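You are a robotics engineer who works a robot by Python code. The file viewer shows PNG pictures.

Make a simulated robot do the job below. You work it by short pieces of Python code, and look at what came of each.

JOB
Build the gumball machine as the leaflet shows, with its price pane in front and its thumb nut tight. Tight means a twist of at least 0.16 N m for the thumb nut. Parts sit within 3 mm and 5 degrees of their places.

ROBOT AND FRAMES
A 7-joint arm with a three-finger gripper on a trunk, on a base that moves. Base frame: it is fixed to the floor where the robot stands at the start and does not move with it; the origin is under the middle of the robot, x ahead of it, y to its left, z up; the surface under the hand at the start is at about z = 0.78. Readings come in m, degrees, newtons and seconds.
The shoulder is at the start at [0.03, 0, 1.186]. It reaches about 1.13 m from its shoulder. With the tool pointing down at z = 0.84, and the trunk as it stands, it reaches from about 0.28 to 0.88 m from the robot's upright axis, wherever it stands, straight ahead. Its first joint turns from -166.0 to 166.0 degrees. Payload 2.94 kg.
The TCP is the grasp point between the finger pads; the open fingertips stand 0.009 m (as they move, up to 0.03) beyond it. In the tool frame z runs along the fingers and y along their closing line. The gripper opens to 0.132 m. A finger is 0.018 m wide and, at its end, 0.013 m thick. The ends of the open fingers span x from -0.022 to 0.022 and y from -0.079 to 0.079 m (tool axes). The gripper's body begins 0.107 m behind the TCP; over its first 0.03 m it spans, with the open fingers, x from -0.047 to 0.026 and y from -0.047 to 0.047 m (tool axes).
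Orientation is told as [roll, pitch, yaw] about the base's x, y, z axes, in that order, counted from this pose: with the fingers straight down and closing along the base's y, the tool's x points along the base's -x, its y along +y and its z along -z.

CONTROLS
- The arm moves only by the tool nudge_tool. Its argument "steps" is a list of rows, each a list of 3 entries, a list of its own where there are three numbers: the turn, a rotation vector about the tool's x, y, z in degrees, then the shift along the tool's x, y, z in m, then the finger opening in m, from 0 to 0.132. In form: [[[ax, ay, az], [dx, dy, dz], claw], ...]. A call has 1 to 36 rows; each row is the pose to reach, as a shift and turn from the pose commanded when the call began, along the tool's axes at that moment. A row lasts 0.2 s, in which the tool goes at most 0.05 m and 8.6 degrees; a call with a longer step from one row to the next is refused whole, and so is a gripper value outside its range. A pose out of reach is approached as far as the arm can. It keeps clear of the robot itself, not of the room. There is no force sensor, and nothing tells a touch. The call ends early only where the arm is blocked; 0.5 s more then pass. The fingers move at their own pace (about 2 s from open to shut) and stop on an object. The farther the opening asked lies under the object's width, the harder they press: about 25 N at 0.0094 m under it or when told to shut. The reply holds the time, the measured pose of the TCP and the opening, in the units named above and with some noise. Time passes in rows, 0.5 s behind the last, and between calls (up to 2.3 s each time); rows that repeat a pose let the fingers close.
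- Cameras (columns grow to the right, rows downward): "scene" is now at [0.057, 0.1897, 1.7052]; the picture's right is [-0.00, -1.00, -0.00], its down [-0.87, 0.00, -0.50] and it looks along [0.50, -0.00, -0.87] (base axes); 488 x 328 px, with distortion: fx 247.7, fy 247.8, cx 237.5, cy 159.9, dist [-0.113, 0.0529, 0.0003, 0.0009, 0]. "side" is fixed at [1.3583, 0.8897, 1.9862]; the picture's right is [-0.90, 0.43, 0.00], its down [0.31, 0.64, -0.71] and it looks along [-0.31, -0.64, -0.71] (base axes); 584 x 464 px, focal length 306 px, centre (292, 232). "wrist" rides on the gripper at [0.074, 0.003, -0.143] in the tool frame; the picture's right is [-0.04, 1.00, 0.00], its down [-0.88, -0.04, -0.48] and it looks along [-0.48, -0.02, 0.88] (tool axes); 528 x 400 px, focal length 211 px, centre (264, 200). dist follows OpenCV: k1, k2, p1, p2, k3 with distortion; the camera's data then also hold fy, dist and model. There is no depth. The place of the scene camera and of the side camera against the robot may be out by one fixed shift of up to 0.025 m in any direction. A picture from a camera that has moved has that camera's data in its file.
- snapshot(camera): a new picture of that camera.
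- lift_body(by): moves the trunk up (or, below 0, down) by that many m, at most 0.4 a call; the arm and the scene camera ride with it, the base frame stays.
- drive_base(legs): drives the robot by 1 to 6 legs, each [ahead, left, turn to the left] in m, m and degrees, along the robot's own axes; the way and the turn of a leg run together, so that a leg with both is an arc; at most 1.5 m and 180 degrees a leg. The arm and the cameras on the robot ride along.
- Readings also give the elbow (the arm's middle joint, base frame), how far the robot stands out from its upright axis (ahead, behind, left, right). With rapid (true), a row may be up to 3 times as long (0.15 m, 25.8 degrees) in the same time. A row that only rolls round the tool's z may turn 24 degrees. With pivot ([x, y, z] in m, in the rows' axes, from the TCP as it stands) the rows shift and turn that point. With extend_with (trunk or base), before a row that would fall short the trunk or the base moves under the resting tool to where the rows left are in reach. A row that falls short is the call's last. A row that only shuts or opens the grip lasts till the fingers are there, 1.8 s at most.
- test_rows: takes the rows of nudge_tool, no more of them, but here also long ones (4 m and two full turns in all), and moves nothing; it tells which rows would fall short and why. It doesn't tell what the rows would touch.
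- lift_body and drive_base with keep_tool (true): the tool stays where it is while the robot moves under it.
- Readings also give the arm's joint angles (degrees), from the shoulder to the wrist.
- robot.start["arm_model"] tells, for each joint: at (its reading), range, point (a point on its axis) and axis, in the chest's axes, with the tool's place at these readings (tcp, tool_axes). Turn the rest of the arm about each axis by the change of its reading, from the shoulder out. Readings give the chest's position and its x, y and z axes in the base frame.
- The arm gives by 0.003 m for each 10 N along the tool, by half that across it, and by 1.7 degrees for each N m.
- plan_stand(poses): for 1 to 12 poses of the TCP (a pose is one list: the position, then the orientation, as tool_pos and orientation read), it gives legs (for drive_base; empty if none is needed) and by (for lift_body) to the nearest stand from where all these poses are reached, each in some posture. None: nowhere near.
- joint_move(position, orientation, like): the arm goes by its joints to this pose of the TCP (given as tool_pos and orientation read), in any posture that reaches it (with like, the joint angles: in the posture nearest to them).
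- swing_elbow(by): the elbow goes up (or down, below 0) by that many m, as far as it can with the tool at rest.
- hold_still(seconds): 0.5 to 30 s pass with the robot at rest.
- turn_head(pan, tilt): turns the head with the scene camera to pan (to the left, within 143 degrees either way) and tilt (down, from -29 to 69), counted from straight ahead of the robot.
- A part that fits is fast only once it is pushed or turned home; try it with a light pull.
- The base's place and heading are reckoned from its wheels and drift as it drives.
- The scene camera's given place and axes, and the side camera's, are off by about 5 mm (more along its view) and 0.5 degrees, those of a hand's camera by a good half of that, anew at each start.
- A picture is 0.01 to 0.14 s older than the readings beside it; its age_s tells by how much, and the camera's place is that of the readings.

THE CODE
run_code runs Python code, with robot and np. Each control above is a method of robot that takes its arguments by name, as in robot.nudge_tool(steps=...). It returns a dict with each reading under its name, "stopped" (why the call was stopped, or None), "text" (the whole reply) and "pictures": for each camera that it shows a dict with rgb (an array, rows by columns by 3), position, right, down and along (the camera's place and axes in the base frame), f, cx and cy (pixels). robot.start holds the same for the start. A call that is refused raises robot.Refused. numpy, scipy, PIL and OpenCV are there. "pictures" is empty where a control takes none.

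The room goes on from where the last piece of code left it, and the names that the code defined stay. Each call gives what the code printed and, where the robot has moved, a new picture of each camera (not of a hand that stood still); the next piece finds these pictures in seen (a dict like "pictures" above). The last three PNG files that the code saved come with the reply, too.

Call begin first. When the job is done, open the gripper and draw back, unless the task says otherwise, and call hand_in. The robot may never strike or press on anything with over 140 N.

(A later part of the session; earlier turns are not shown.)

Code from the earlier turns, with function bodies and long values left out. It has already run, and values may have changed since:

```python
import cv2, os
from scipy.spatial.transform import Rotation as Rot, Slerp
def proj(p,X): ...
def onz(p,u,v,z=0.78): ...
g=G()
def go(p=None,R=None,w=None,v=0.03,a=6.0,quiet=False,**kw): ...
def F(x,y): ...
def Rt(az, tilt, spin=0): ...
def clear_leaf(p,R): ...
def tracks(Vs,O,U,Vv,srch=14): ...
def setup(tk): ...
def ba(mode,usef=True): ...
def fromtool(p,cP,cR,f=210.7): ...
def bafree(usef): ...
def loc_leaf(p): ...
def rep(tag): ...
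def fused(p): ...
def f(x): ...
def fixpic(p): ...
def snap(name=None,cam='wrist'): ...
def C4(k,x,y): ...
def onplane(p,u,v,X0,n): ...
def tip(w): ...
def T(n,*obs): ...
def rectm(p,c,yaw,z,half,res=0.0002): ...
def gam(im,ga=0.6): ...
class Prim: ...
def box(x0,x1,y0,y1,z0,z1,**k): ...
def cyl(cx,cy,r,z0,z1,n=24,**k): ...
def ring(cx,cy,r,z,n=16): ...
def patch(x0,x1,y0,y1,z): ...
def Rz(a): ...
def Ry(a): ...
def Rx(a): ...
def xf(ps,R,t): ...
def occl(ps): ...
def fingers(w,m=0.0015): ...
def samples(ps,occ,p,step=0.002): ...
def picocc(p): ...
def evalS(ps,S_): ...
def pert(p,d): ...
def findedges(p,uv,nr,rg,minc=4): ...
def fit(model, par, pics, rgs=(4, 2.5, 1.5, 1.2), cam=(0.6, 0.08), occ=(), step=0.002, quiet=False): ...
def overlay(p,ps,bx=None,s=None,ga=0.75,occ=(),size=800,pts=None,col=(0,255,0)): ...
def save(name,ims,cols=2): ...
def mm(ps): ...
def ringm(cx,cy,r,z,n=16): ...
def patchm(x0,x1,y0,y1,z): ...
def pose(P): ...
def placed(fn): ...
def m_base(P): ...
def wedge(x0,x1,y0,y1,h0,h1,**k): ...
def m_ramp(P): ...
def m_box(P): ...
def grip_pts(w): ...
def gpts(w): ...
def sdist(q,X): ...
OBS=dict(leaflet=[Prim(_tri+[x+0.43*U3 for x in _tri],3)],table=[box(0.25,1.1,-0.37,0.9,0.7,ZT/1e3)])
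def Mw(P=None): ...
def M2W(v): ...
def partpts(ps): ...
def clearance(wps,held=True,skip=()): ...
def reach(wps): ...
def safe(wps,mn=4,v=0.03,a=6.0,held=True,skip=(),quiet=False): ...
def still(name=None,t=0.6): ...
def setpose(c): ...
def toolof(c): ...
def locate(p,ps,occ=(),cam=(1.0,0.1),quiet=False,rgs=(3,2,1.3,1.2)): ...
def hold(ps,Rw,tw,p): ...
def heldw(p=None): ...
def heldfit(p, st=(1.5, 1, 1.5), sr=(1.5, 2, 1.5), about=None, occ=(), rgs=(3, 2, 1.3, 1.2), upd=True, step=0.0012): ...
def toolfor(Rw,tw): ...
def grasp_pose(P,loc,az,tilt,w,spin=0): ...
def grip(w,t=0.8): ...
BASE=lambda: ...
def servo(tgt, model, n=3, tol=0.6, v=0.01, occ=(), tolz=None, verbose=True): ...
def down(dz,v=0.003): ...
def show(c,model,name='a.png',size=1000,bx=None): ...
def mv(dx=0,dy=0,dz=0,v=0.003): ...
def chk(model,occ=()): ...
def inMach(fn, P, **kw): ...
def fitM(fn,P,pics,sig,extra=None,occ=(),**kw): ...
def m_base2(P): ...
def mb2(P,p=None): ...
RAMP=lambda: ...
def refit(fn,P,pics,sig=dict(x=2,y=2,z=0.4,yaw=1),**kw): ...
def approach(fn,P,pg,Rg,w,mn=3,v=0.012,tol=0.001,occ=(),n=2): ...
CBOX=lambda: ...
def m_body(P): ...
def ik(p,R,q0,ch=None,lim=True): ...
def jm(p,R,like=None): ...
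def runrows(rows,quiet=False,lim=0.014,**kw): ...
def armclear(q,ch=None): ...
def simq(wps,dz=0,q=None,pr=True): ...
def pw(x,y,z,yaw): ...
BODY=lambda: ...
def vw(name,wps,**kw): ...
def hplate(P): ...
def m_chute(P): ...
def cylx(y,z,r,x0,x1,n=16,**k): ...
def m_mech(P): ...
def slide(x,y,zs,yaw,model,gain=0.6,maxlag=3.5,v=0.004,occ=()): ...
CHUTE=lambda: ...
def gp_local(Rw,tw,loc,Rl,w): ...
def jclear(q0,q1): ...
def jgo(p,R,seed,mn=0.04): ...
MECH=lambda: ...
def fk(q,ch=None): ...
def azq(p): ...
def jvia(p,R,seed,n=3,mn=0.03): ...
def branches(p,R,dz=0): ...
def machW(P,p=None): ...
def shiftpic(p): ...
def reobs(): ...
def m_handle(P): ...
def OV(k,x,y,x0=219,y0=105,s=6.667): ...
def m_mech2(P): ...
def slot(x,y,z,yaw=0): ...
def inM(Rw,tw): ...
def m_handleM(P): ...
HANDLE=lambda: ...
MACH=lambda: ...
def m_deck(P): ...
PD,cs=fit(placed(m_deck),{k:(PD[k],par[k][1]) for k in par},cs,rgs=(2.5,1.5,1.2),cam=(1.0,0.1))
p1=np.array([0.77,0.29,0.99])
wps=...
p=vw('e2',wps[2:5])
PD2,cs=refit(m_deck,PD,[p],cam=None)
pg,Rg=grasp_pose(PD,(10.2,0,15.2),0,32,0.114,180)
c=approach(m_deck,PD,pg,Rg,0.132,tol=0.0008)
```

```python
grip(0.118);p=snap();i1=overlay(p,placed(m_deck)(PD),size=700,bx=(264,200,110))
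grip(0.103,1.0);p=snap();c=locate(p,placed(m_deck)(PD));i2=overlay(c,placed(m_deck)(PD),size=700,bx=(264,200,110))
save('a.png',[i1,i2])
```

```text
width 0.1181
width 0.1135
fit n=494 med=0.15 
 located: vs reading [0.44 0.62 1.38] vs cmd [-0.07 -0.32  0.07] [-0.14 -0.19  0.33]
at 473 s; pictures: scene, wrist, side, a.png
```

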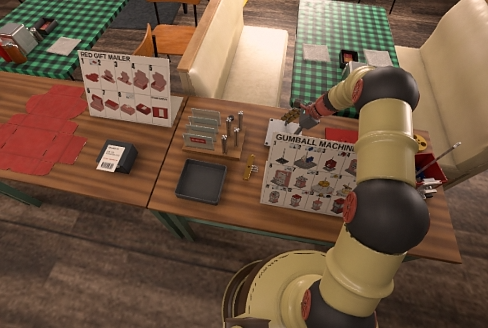

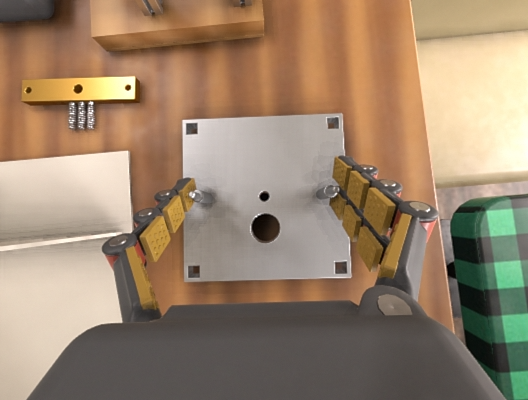

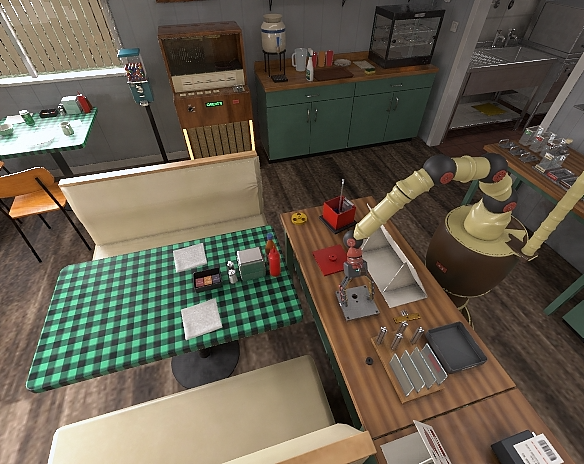

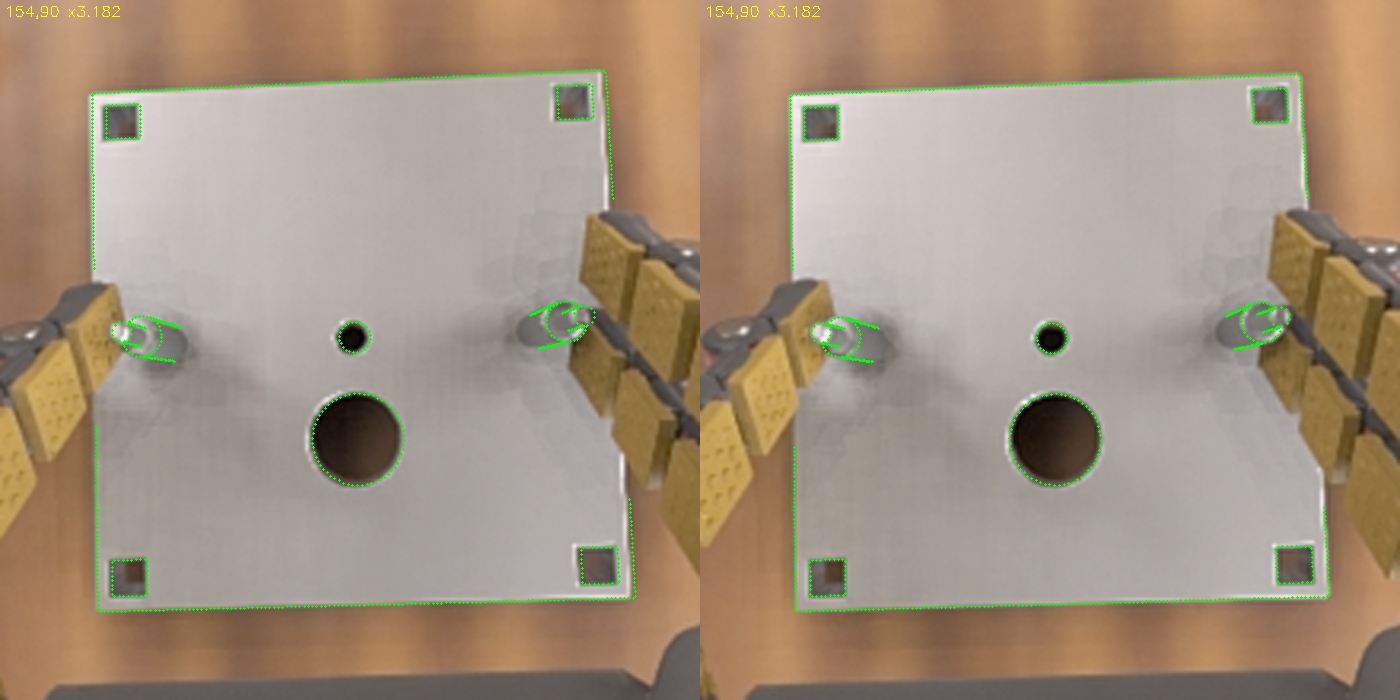

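```python
hold(mm(m_deck(PD)),*pose(PD),dict(c,width=p['width']));OBS.pop('deck');g.Rpart=np.eye(3)
go(g.pc+[0,0,0.018],v=0.004);p=still(t=1.0);im=heldfit(p)
Rw,tw=heldw(p);print(tw,Rot.from_matrix(Rw).as_euler('xyz',degrees=True),p['width'])
p=still(t=2.0);im=heldfit(p)
save('a.png',[im])
```

```text
pos [0.7857 0.3513 0.8481] ori [0.2, 31.8, -102.0] w 0.1135 err mm [ 0.2 -0.2 -2.9] deg [-0.2 -0.1  0.2] q [13.5, 36.7, 33.8, 70.3, 44.7, 48.8, 56.3] stopped: None
fit n=800 med=0.16 x=-0.01(0.07) y=-0.12(0.09) z=0.07(0.09) a=-0.15(0.10) b=-0.01(0.07) c=-0.08(0.06)
[0.7859 0.3513 0.8184] [-0.1358  0.0501 77.6085] 0.1135
fit n=798 med=0.16 x=0.01(0.07) y=0.02(0.09) z=0.01(0.09) a=0.01(0.10) b=-0.02(0.07) c=0.01(0.06)
at 477 s; pictures: scene, wrist, side, a.png
```

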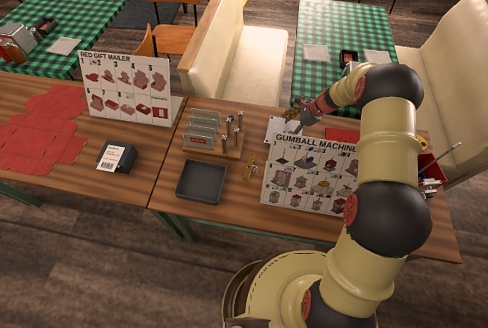

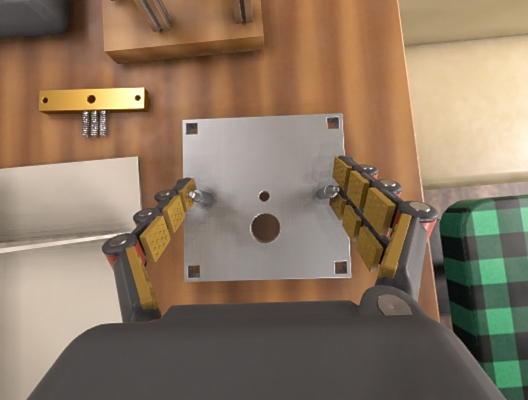

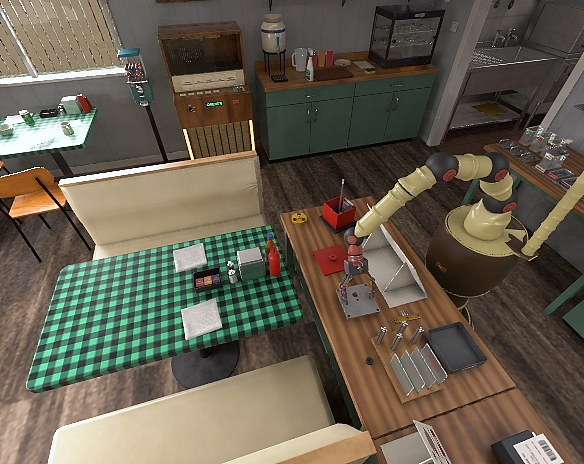

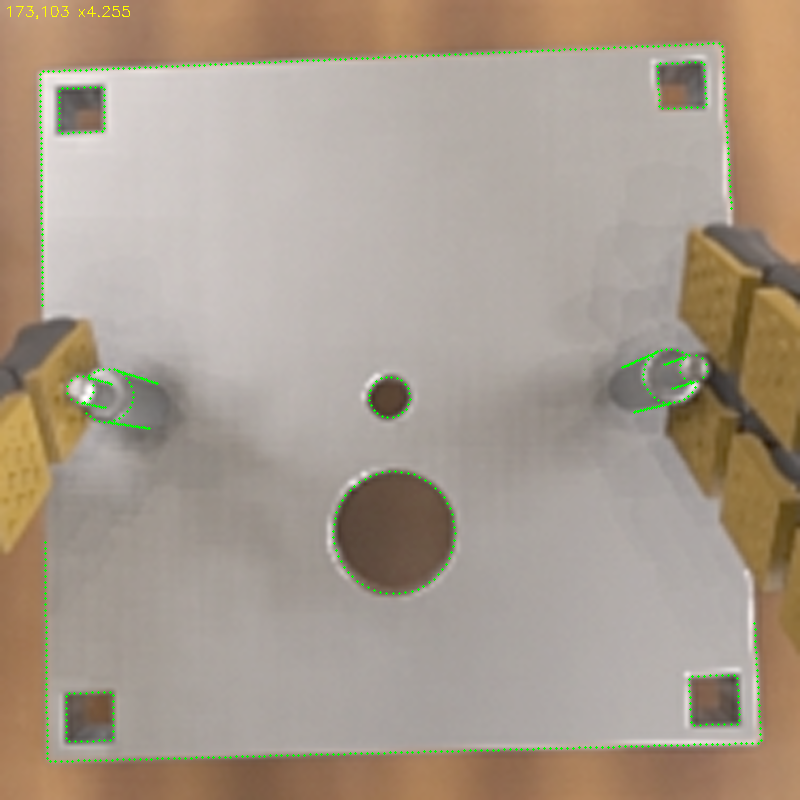

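```python
g.held['ps']=g.held['ps']+mm([box(-57,57,-57,57,-22,-13,use=False)])[:0]
a_=slot(-170,0,335,0.2)
wps=[(g.pc+[0,0,.33],g.Rc),(np.array([0.66,0.05,1.17]),Rt(35,32,180)),slot(-60,0,345,0.2),a_]
simq(wps)
p=vw('e3',wps,v=0.025,a=4,mn=20)
im=heldfit(p)
c=locate(p,MACH());g.c=c
show(c,MACH,bx=(264,200,199))
```

```text
[13. 16. 30. 62. 33. 74. 80.] [413.  73.  -0.]
[43.  3. 36. 76. 36. 62. 87.] [348. 129.  -0.]
[65.  5. 35. 74. 35. 59. 93.] [343. 201.  -0.]
[76.  1. 36. 80. 36. 62. 82.] [408. 342.  -0.]
e3 [75.8, 7.1, 24.5, 87.7, 36.9, 60.9, 80.5]
fit n=786 med=0.21 x=0.16(0.07) y=0.01(0.09) z=-0.10(0.09) a=0.14(0.10) b=0.36(0.08) c=0.06(0.06)
fit n=437 med=0.34 
 located: vs reading [ 0.38 -0.38  0.02] vs cmd [-0.5  -3.76 -3.28] [ 0.21 -0.    0.04]
at 488 s; pictures: scene, wrist, side, a.png
```

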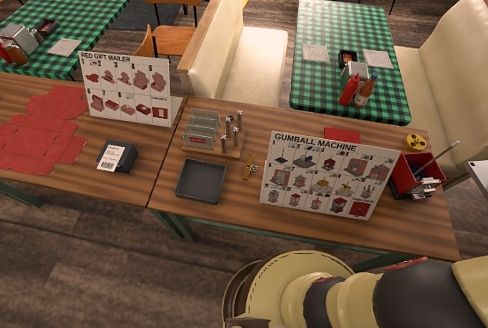

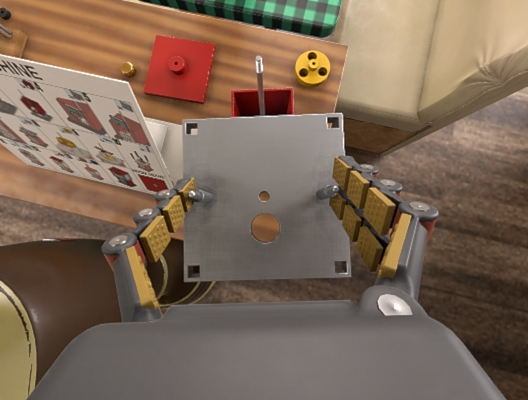

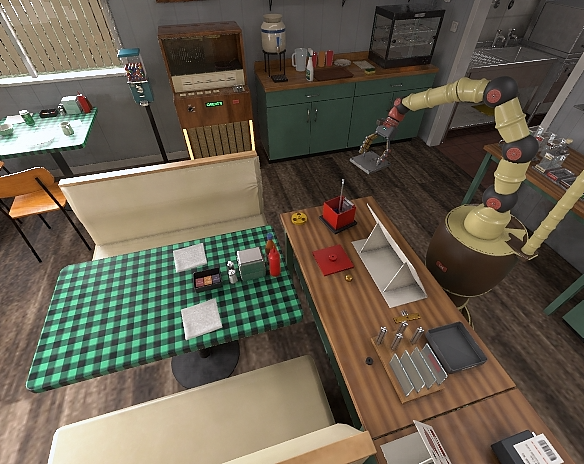

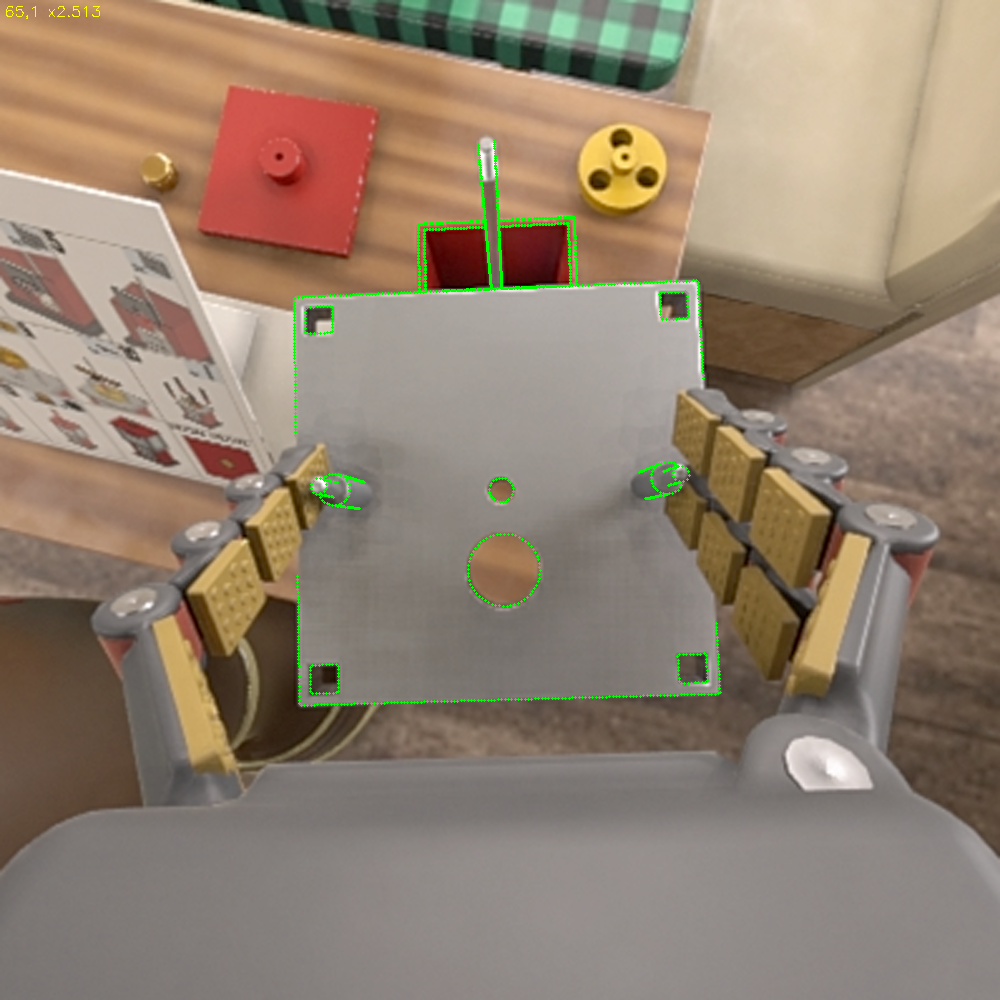

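```python
setpose(c)
p=vw('e4',[slot(-100,0,325,0.2),slot(33,0,318,0.2)],v=0.02,mn=8);i1=overlay(p,mm([])+MACH()+xf(g.held['ps'],*heldw(p)),bx=(265,215,30),size=700,ga=0.9)
print(inM(*heldw(p)))
p=vw('e5',[slot(0,0,315,0.2)],v=0.01,mn=8);i2=overlay(p,MACH()+xf(g.held['ps'],*heldw(p)),bx=(265,215,30),size=700,ga=0.9)
print(inM(*heldw(p)))
def raw(p,bx,size=700,ga=0.9):
    r=int(bx[2]);x0=int(bx[0]-r);y0=int(bx[1]-r)
    im=np.ascontiguousarray(gam(cv2.resize(np.ascontiguousarray(p['rgb'][y0:y0+2*r,x0:x0+2*r]),(size,size),interpolation=cv2.INTER_CUBIC),ga));cv2.putText(im,'%d,%d x%.3f'%(x0,y0,size/2/r),(4,16),0,0.5,(255,255,0),1);return im
save('a.png',[i1,i2,raw(g.pics['e4'],(265,215,30)),raw(p,(265,215,30))])
```

```text
e4 [56.7, 16.8, 21.6, 78.4, 35.4, 52.3, 98.5]
(array([ 34.34,   1.13, 318.19]), array([-0.12,  0.15,  0.31]))
e5 [59.5, 14.4, 22.7, 81.1, 36.3, 52.6, 95.1]
(array([  0.92,   0.99, 316.  ]), array([-0.15,  0.14,  0.32]))
at 493 s; pictures: scene, wrist, side, a.png
```

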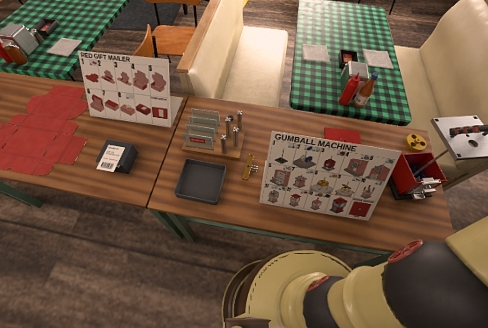

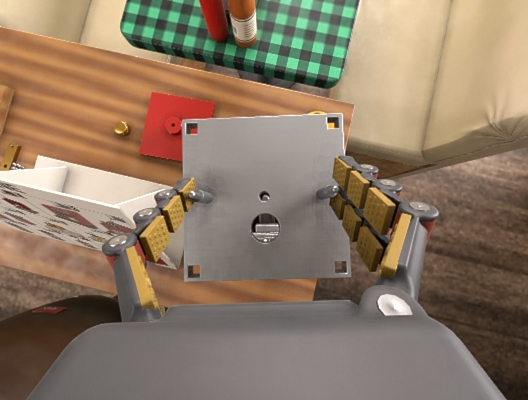

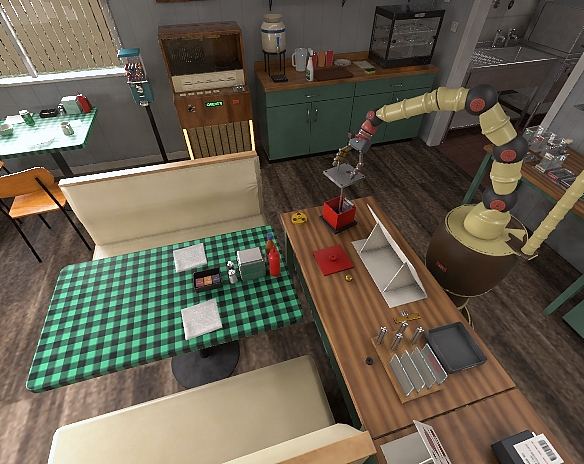

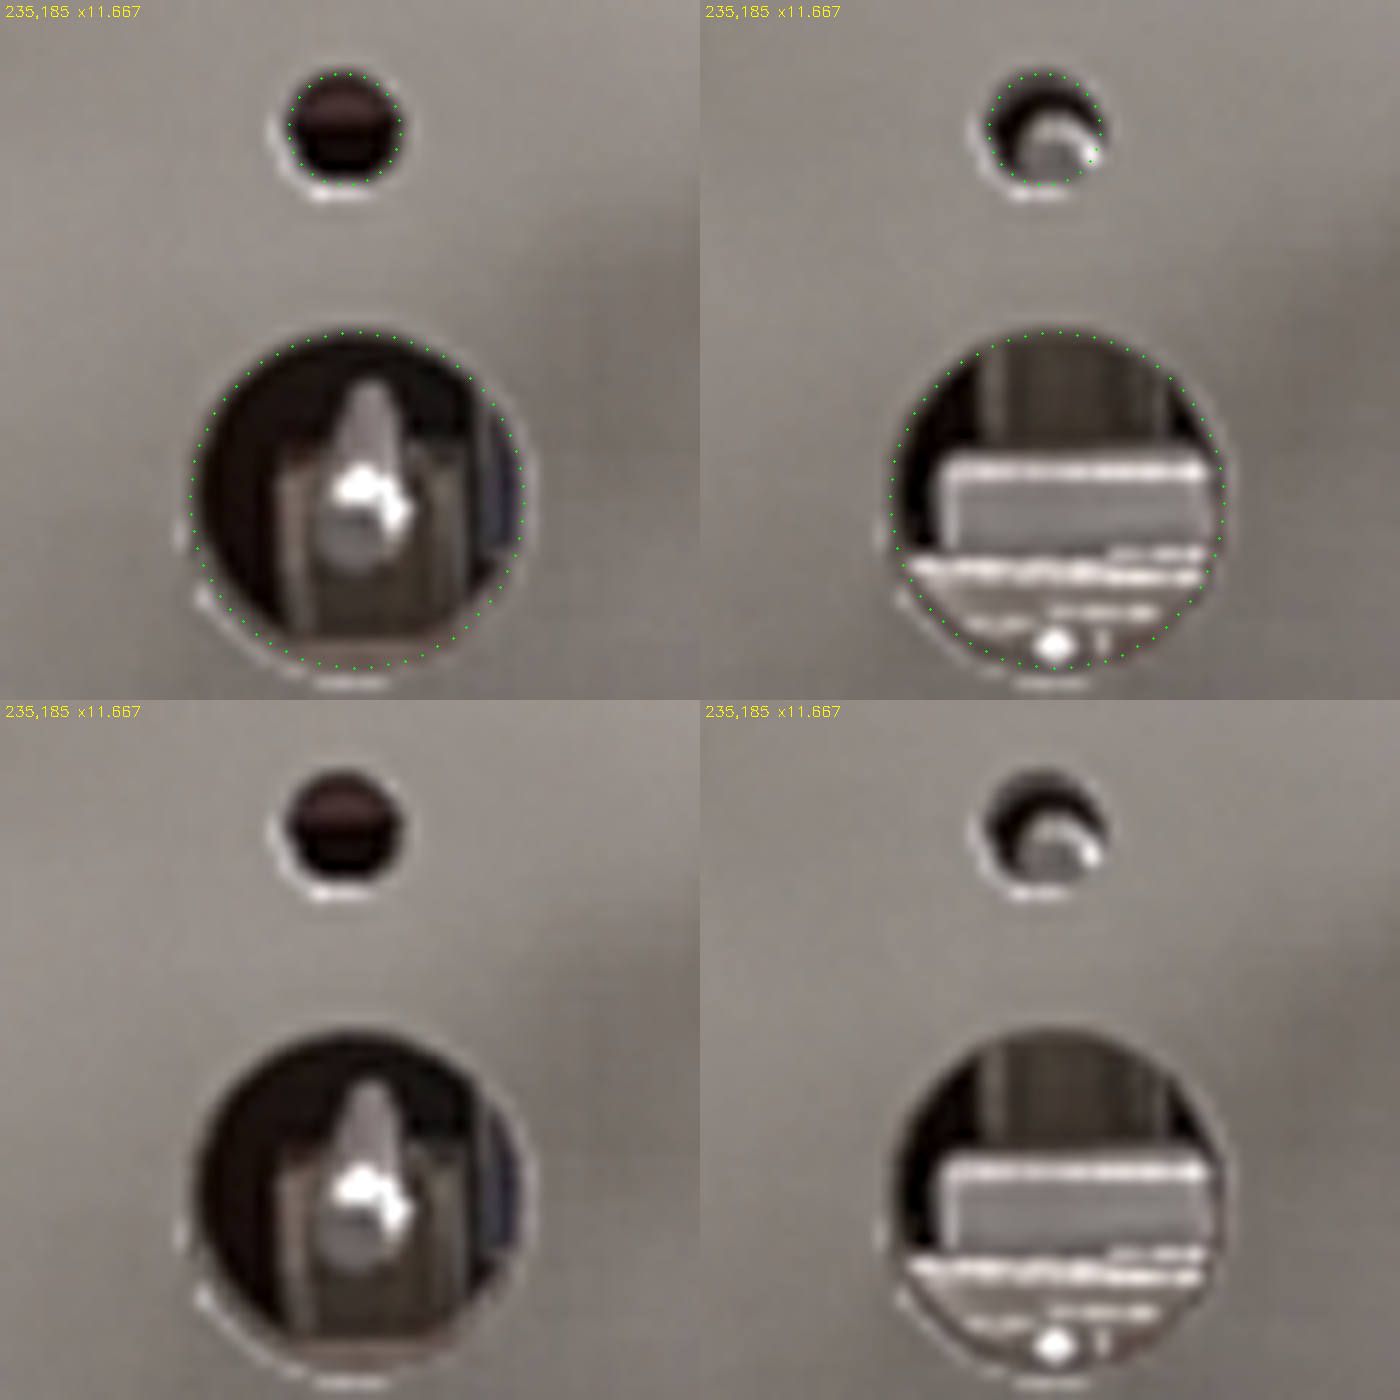

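```python
def rodtip_in_part(p,u,v,zt=281.5):
    X=onz(p,u,v,M2W((0,0,zt))[2]);Rw,tw=heldw(p);return (Rw.T@(X-tw)*1000).round(2)
p=g.pics['e5'];print(rodtip_in_part(p,235+357/11.667,185+153/11.667))
q=g.pics['e4'];print(rodtip_in_part(q,235+360/11.667,185+525/11.667))
Rw,tw=heldw(p)
print((proj(p,np.array([tw+Rw@[0,0,-z] for z in(0,.013,.022,.034)]))-[235,185])*11.667, Rw.T@(p['position']-tw))
print((proj(p,M2W((0,0,281.5))[None])-[235,185])*11.667,(proj(q,M2W((0,0,281.5))[None])-[235,185])*11.667)
```

```text
[  0.23  -0.55 -34.5 ]
[-34.12   0.35 -36.78]
[[344.7498 129.6547]
 [347.3994 140.5113]
 [349.0461 147.2585]
 [351.0386 155.4225]] [-0.0136 -0.0028  0.1923]
[[361.0539 164.4643]] [[373.2938 526.0683]]
at 493 s; pictures: none, as the robot has not moved
```

```python
def deckview(p,size=460):
    im=raw(p,(265,197,12),size);Rw,tw=heldw(p);s=size/24
    z=inM(Rw,tw)[0][2];dz=(281.5-z)*1e-3
    for zz,r,col in((0,PD['cr']*1e-3,(0,255,0)),(dz,0.004,(0,255,255))):
        a=np.arange(16)*np.pi/8;X=np.c_[r*np.cos(a),r*np.sin(a),np.full(16,zz)]@Rw.T+tw
        for u,v in (proj(p,X)-[253,185])*s: cv2.circle(im,(int(u),int(v)),2,col,-1)
    print(*inM(Rw,tw),'cmd',inM(*heldw())[0],p['width']);return im
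ims=[]
mv(0.1,-0.6,-4);p=still();ims.append(deckview(p))
mv(0,0,-4);p=still();ims.append(deckview(p))
save('a.png',ims,3)
```

```text
[  1.3    1.31 310.91] [-0.14  0.15  0.25] cmd [  0.1  -0.6 311. ] 0.1135
[  0.44   0.73 308.08] [-0.17  0.15  0.29] cmd [  0.1  -0.6 307. ] 0.1135
at 496 s; pictures: scene, wrist, side, a.png
```

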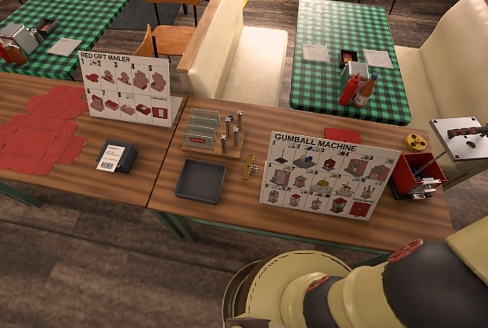

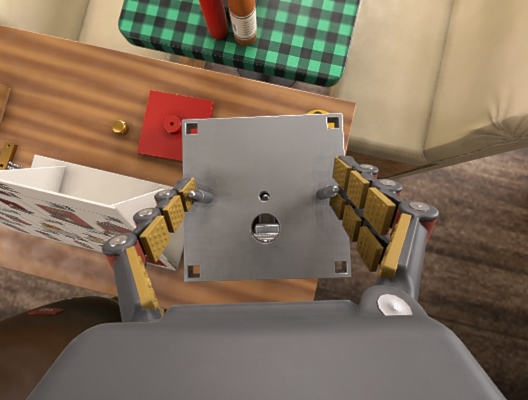

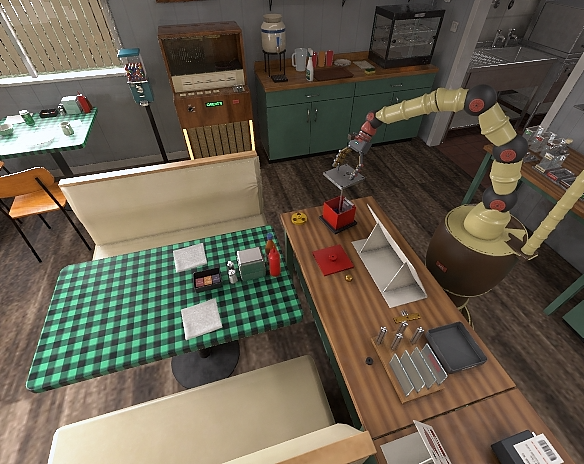

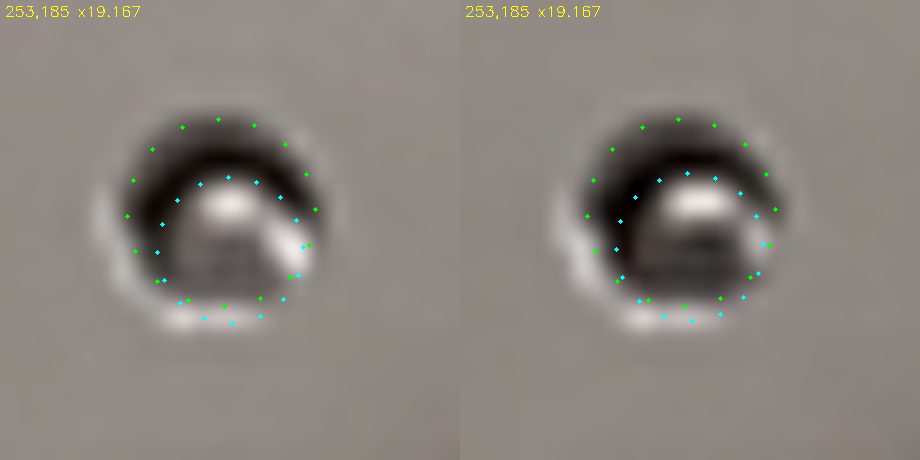

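```python
ims=[]
def zlag(p): return inM(*heldw(p))[0][2]-inM(*heldw())[0][2]
for dy,dz in((-0.4,-3),(0,-3),(0,-3),(0,-4),(0,-5),(0,-6)):
    mv(0,dy,dz);p=still();ims.append(deckview(p))
    if zlag(p)>3: print('lag');break
heldfit(p,upd=False)
save('a.png',ims,3)
```

```text
[  0.41   1.1  304.95] [-0.19  0.13  0.28] cmd [  0.1  -1.  304. ] 0.1135
[  1.14   0.81 301.28] [-0.15  0.14  0.3 ] cmd [  0.1  -1.  301. ] 0.1135
[  0.36   1.96 298.06] [-0.15  0.15  0.3 ] cmd [  0.1  -1.  298. ] 0.1135
[  0.88   1.38 295.23] [-0.18  0.14  0.22] cmd [  0.1  -1.  294. ] 0.1135
[  1.08   0.97 289.14] [-0.18  0.13  0.25] cmd [  0.1  -1.  289. ] 0.1135
[  0.96  -0.19 283.43] [-0.15  0.18  0.32] cmd [  0.1  -1.  283. ] 0.1135
fit n=791 med=0.20 x=0.08(0.07) y=-0.17(0.09) z=0.22(0.09) a=-0.05(0.10) b=-1.46(0.08) c=-0.02(0.06)
at 503 s; pictures: scene, wrist, side, a.png
```

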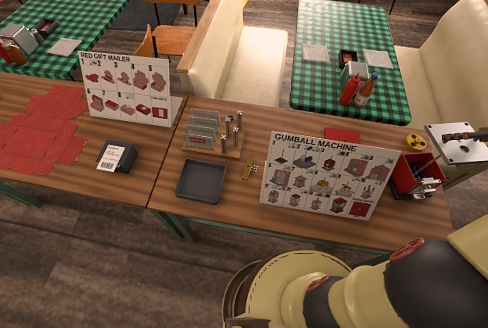

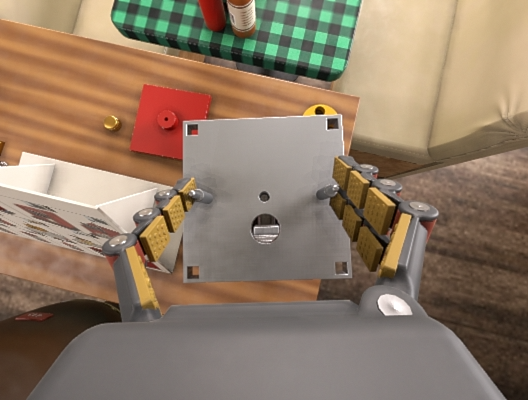

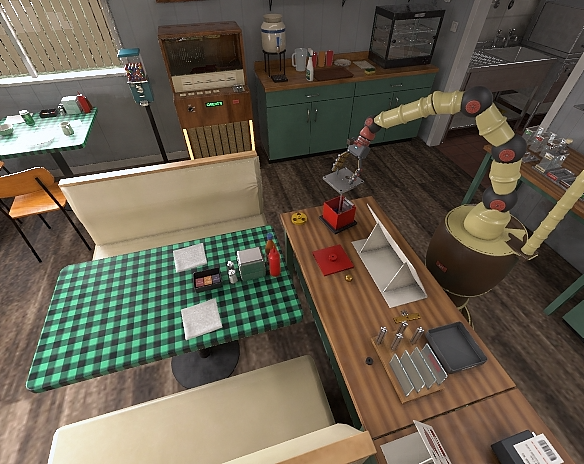

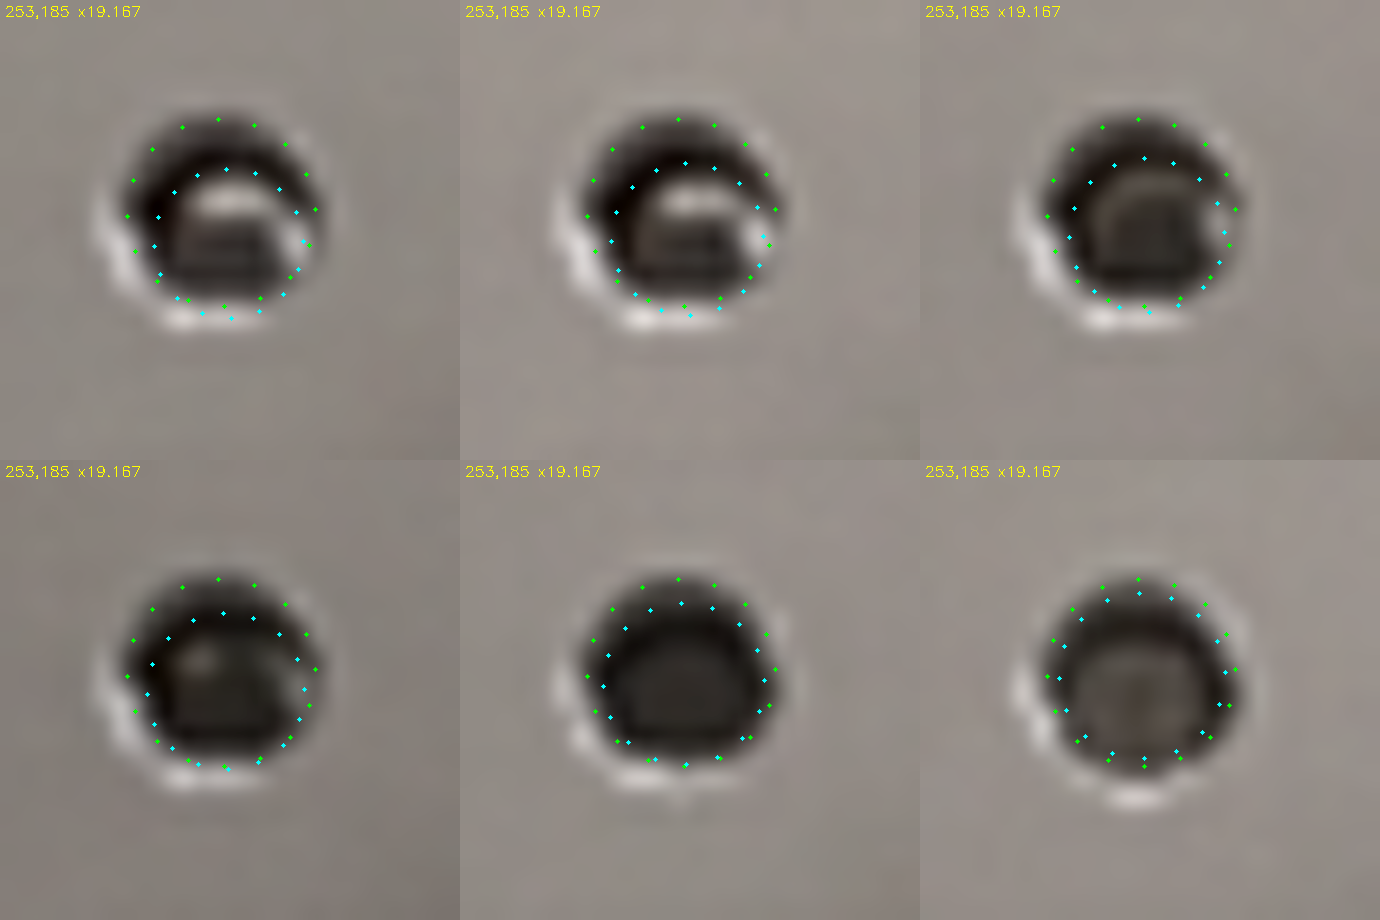

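```python
def dk(p):
    heldfit(p);print(*inM(*heldw(p)),'cmd',inM(*heldw())[0],p['width'])
ims=[]
for dx,dz in((-0.6,-5),(0,-8),(0,-10),(0,-12)):
    mv(dx,0,dz);p=still();dk(p);ims.append(raw(p,(265,205,35),460))
    if zlag(p)>3: print('lag');break
save('a.png',ims,2)
```

```text
fit n=796 med=0.20 x=0.06(0.07) y=-0.08(0.09) z=0.16(0.09) a=0.05(0.10) b=-1.71(0.08) c=0.03(0.06)
[ -0.02   1.13 279.52] [-0.1   1.81  0.29] cmd [ -1.02  -0.9  278.07] 0.1135
fit n=794 med=0.19 x=-0.02(0.07) y=0.07(0.09) z=-0.01(0.09) a=0.07(0.10) b=-0.14(0.08) c=0.03(0.06)
[ -0.78  -0.25 273.09] [-0.16  1.87  0.25] cmd [ -1.09  -0.94 270.09] 0.1135
fit n=792 med=0.20 x=1.51(0.07) y=-0.05(0.09) z=-3.68(0.09) a=0.94(0.10) b=0.00(0.08) c=-0.08(0.06)
[ -0.2    1.14 265.21] [0.64 1.9  0.83] cmd [ -1.73  -0.66 264.02] 0.1135
fit n=787 med=0.23 x=-0.02(0.07) y=0.06(0.08) z=-0.16(0.09) a=0.00(0.10) b=0.85(0.08) c=0.00(0.06)
[  0.39   0.84 252.72] [0.7  0.98 0.85] cmd [ -1.56  -0.72 252.05] 0.1135
at 510 s; pictures: scene, wrist, side, a.png
```

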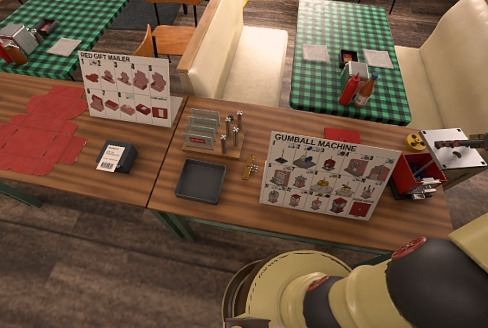

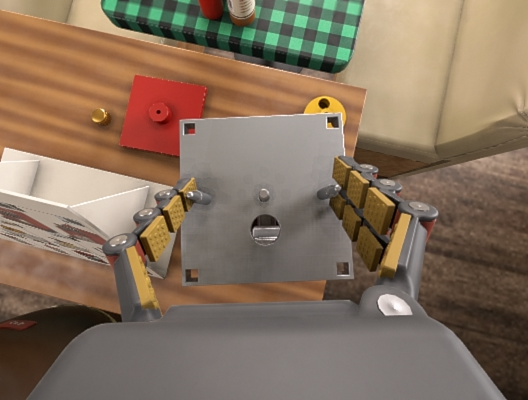

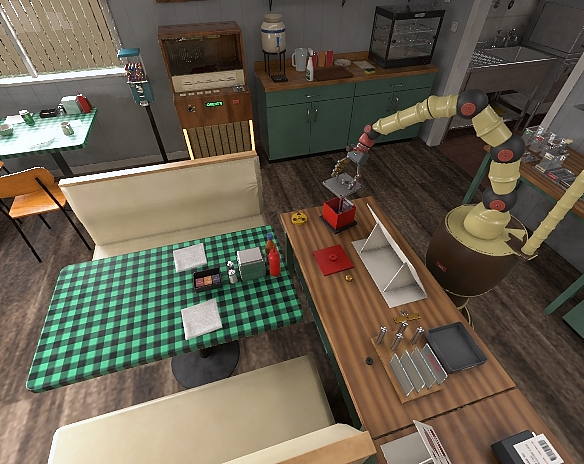

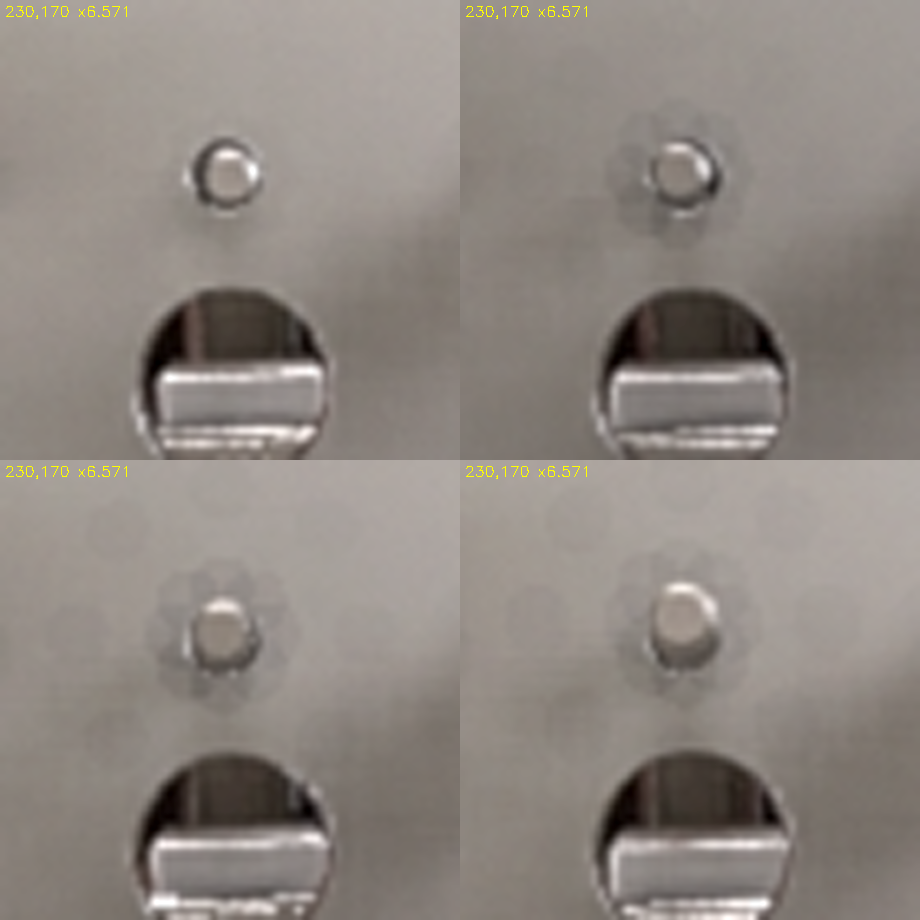

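```python
ims=[]
for z in(248,240,228,214,200):
    go(*slot(-0.5,-0.7,z,0.1),v=0.005,quiet=True);p=still();dk(p)
    if zlag(p)>2.5: print('lag');break
save('a.png',[raw(p,(265,200,100),900)])
```

```text
fit n=791 med=0.24 x=-0.02(0.07) y=0.01(0.08) z=0.05(0.09) a=0.00(0.10) b=0.07(0.08) c=-0.01(0.06)
[  0.84   1.1  248.72] [0.05 0.05 0.36] cmd [ -0.47  -0.71 247.94] 0.1135
fit n=790 med=0.25 x=0.02(0.07) y=-0.02(0.08) z=0.07(0.09) a=0.01(0.10) b=-0.30(0.08) c=-0.01(0.06)
[  0.34   1.21 241.83] [0.25 0.44 0.37] cmd [ -0.54  -0.68 239.99] 0.1135
fit n=781 med=0.24 x=-0.01(0.07) y=-0.10(0.08) z=0.07(0.09) a=-0.11(0.10) b=-0.04(0.08) c=-0.04(0.06)
[  0.23   1.28 229.17] [-0.38 -0.01  0.34] cmd [ -0.48  -0.63 227.94] 0.1135
fit n=784 med=0.23 x=-0.02(0.07) y=0.02(0.08) z=-0.03(0.09) a=0.02(0.10) b=-0.06(0.08) c=0.01(0.06)
[ -0.09   1.14 214.13] [-0.36  0.09  0.42] cmd [ -0.55  -0.71 214.02] 0.1135
fit n=783 med=0.21 x=0.02(0.07) y=-0.02(0.08) z=-0.07(0.09) a=-0.02(0.10) b=-0.18(0.08) c=-0.02(0.06)
[  1.15   1.69 200.65] [-0.39  0.32  0.35] cmd [ -0.57  -0.69 200.09] 0.1135
at 517 s; pictures: scene, wrist, side, a.png
```

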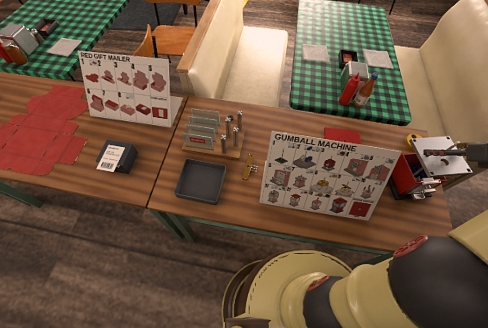

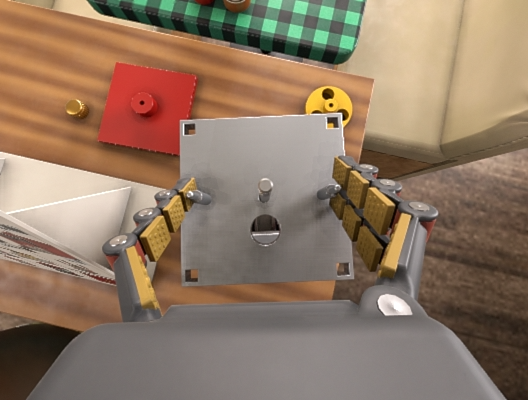

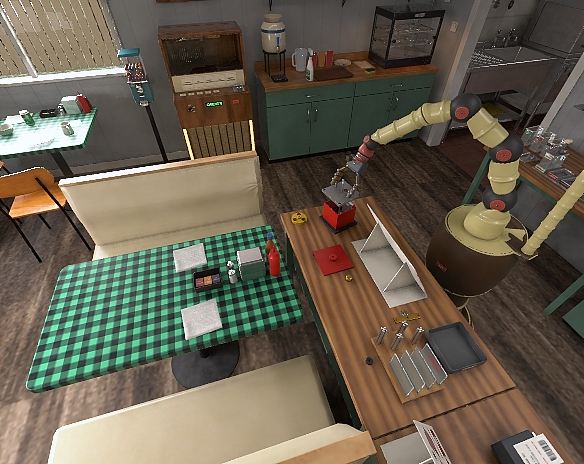

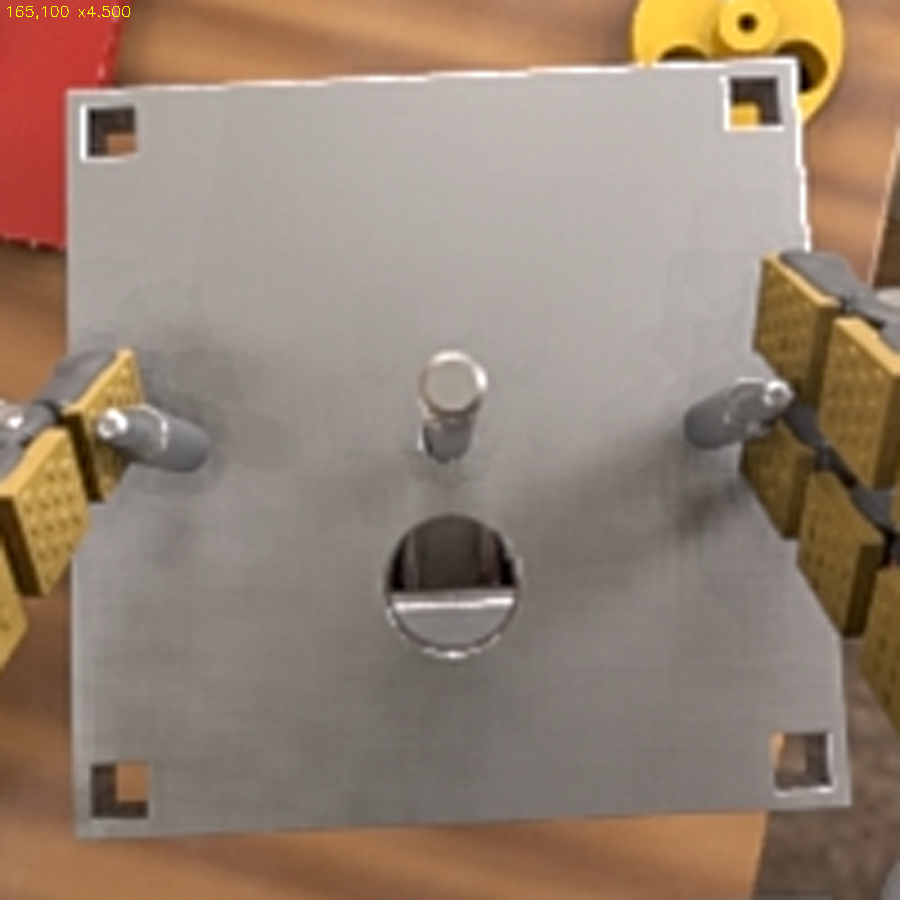

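```python
print(clearance([slot(-0.5,-0.7,123,0.0)],held=False))
for z in(185,170,155,143,138):
    go(*slot(-0.5,-0.7,z,0.0),v=0.006,quiet=True);p=still();dk(p)
    if zlag(p)>2.5: print('lag');break
save('a.png',[raw(p,(265,200,100),900)])
```

```text
{'rod': np.float64(23.0), 'body': np.float64(10.9)}
fit n=778 med=0.21 x=-0.03(0.07) y=-0.04(0.09) z=0.02(0.09) a=-0.03(0.10) b=0.00(0.08) c=0.00(0.06)
[ -0.15   1.29 185.98] [-0.12  0.03  0.19] cmd [ -0.52  -0.67 184.97] 0.1135
fit n=773 med=0.22 x=-0.02(0.07) y=-0.00(0.09) z=0.08(0.09) a=0.00(0.10) b=-0.03(0.08) c=-0.01(0.06)
[  0.58   1.62 171.13] [-0.13  0.07  0.07] cmd [ -0.48  -0.7  169.92] 0.1135
fit n=770 med=0.19 x=-0.14(0.07) y=0.02(0.08) z=0.20(0.09) a=0.02(0.10) b=-0.81(0.08) c=-0.00(0.06)
[  0.43   1.87 157.09] [-0.14  1.06  0.1 ] cmd [ -0.77  -0.72 154.85] 0.1135
fit n=775 med=0.20 x=-0.01(0.07) y=0.05(0.08) z=-0.00(0.09) a=0.09(0.10) b=0.01(0.08) c=0.04(0.06)
[  0.62   1.47 144.92] [0.08 0.28 0.1 ] cmd [ -0.5   -0.73 143.  ] 0.1135
fit n=776 med=0.21 x=-0.02(0.07) y=0.03(0.08) z=0.01(0.09) a=0.03(0.10) b=0.02(0.08) c=0.01(0.06)
[ -0.52   0.57 138.5 ] [-0.03  0.2   0.1 ] cmd [ -0.5   -0.72 137.98] 0.1135
at 525 s; pictures: scene, wrist, side, a.png
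```

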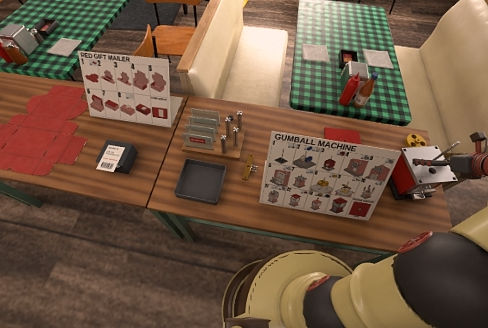

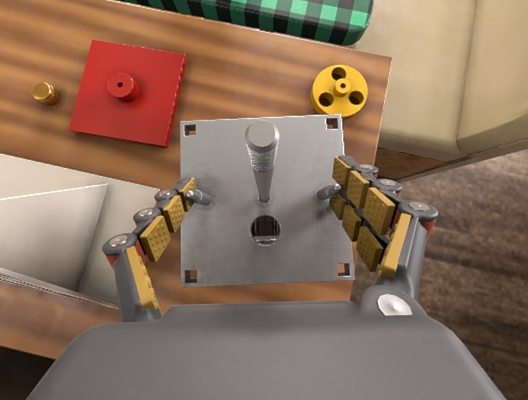

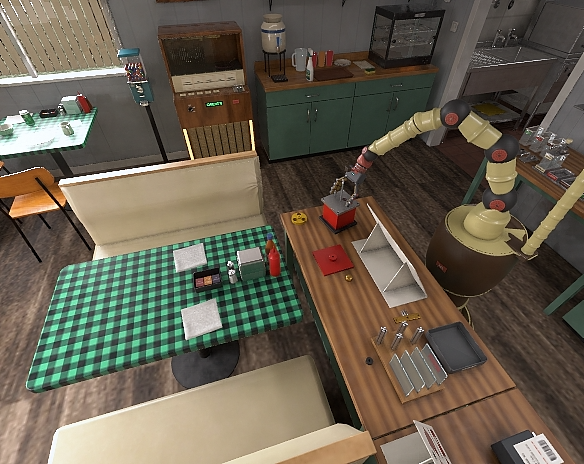

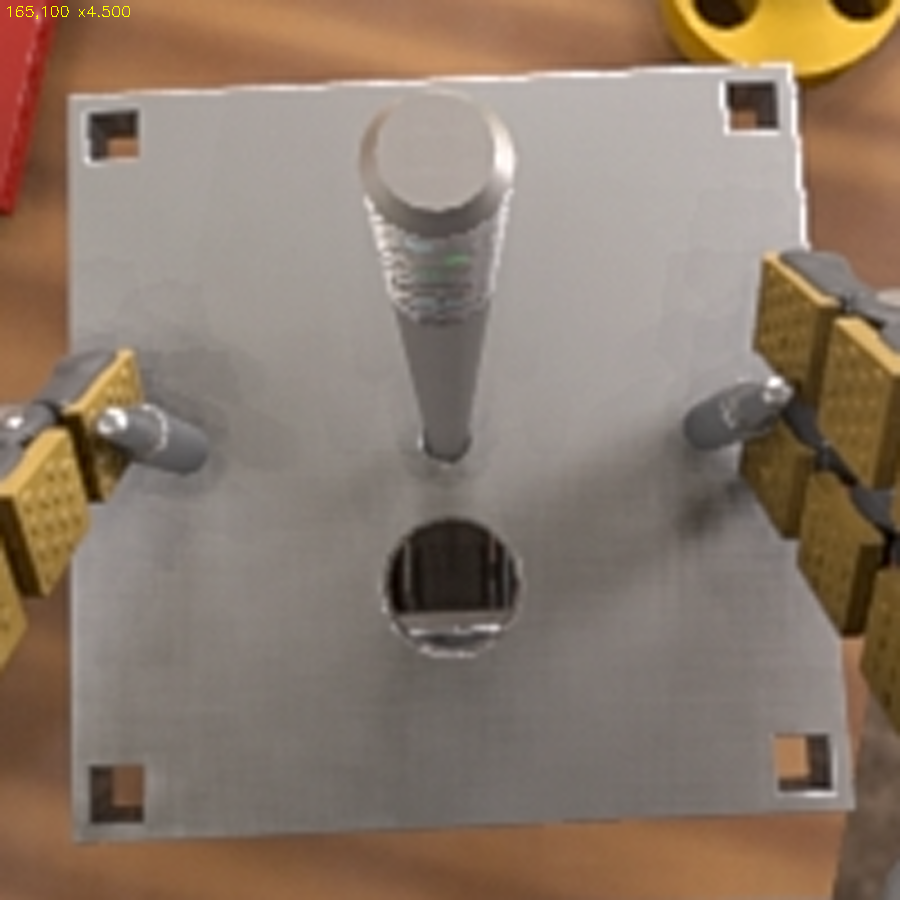

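```python
for z in(135,132,129,126,123.5):
    mv(0,0,z-inM(*heldw())[0][2]);p=still();dk(p)
    if zlag(p)>2.8: print('lag');break
save('a.png',[raw(p,(265,200,100),900)])
```

```text
fit n=775 med=0.20 x=0.01(0.07) y=-0.01(0.08) z=0.01(0.09) a=-0.01(0.09) b=0.00(0.08) c=0.01(0.06)
[  0.38   0.95 135.33] [-0.02  0.19  0.15] cmd [ -0.49  -0.71 134.99] 0.1135
fit n=752 med=0.18 x=-0.01(0.07) y=0.00(0.08) z=-0.02(0.09) a=-0.01(0.10) b=0.00(0.08) c=-0.01(0.06)
[  0.14   1.4  132.06] [-0.08  0.18  0.14] cmd [ -0.51  -0.72 132.01] 0.1135
fit n=749 med=0.18 x=0.01(0.07) y=0.01(0.08) z=0.01(0.09) a=0.01(0.09) b=-0.03(0.08) c=0.00(0.06)
[  0.65   1.19 128.34] [-0.01  0.26  0.15] cmd [ -0.5   -0.72 129.  ] 0.1135
fit n=750 med=0.20 x=0.01(0.07) y=-0.01(0.08) z=-0.12(0.09) a=0.03(0.10) b=0.67(0.08) c=0.02(0.06)
[  0.31   1.1  125.95] [ 0.04 -0.45  0.14] cmd [ -0.35  -0.7  126.03] 0.1135
fit n=751 med=0.20 x=0.00(0.07) y=-0.01(0.08) z=-0.01(0.09) a=-0.00(0.10) b=-0.02(0.08) c=-0.00(0.06)
[  0.3    1.08 125.96] [ 0.03 -0.44  0.14] cmd [ -0.36  -0.69 123.51] 0.1135
at 530 s; pictures: scene, wrist, side, a.png
```

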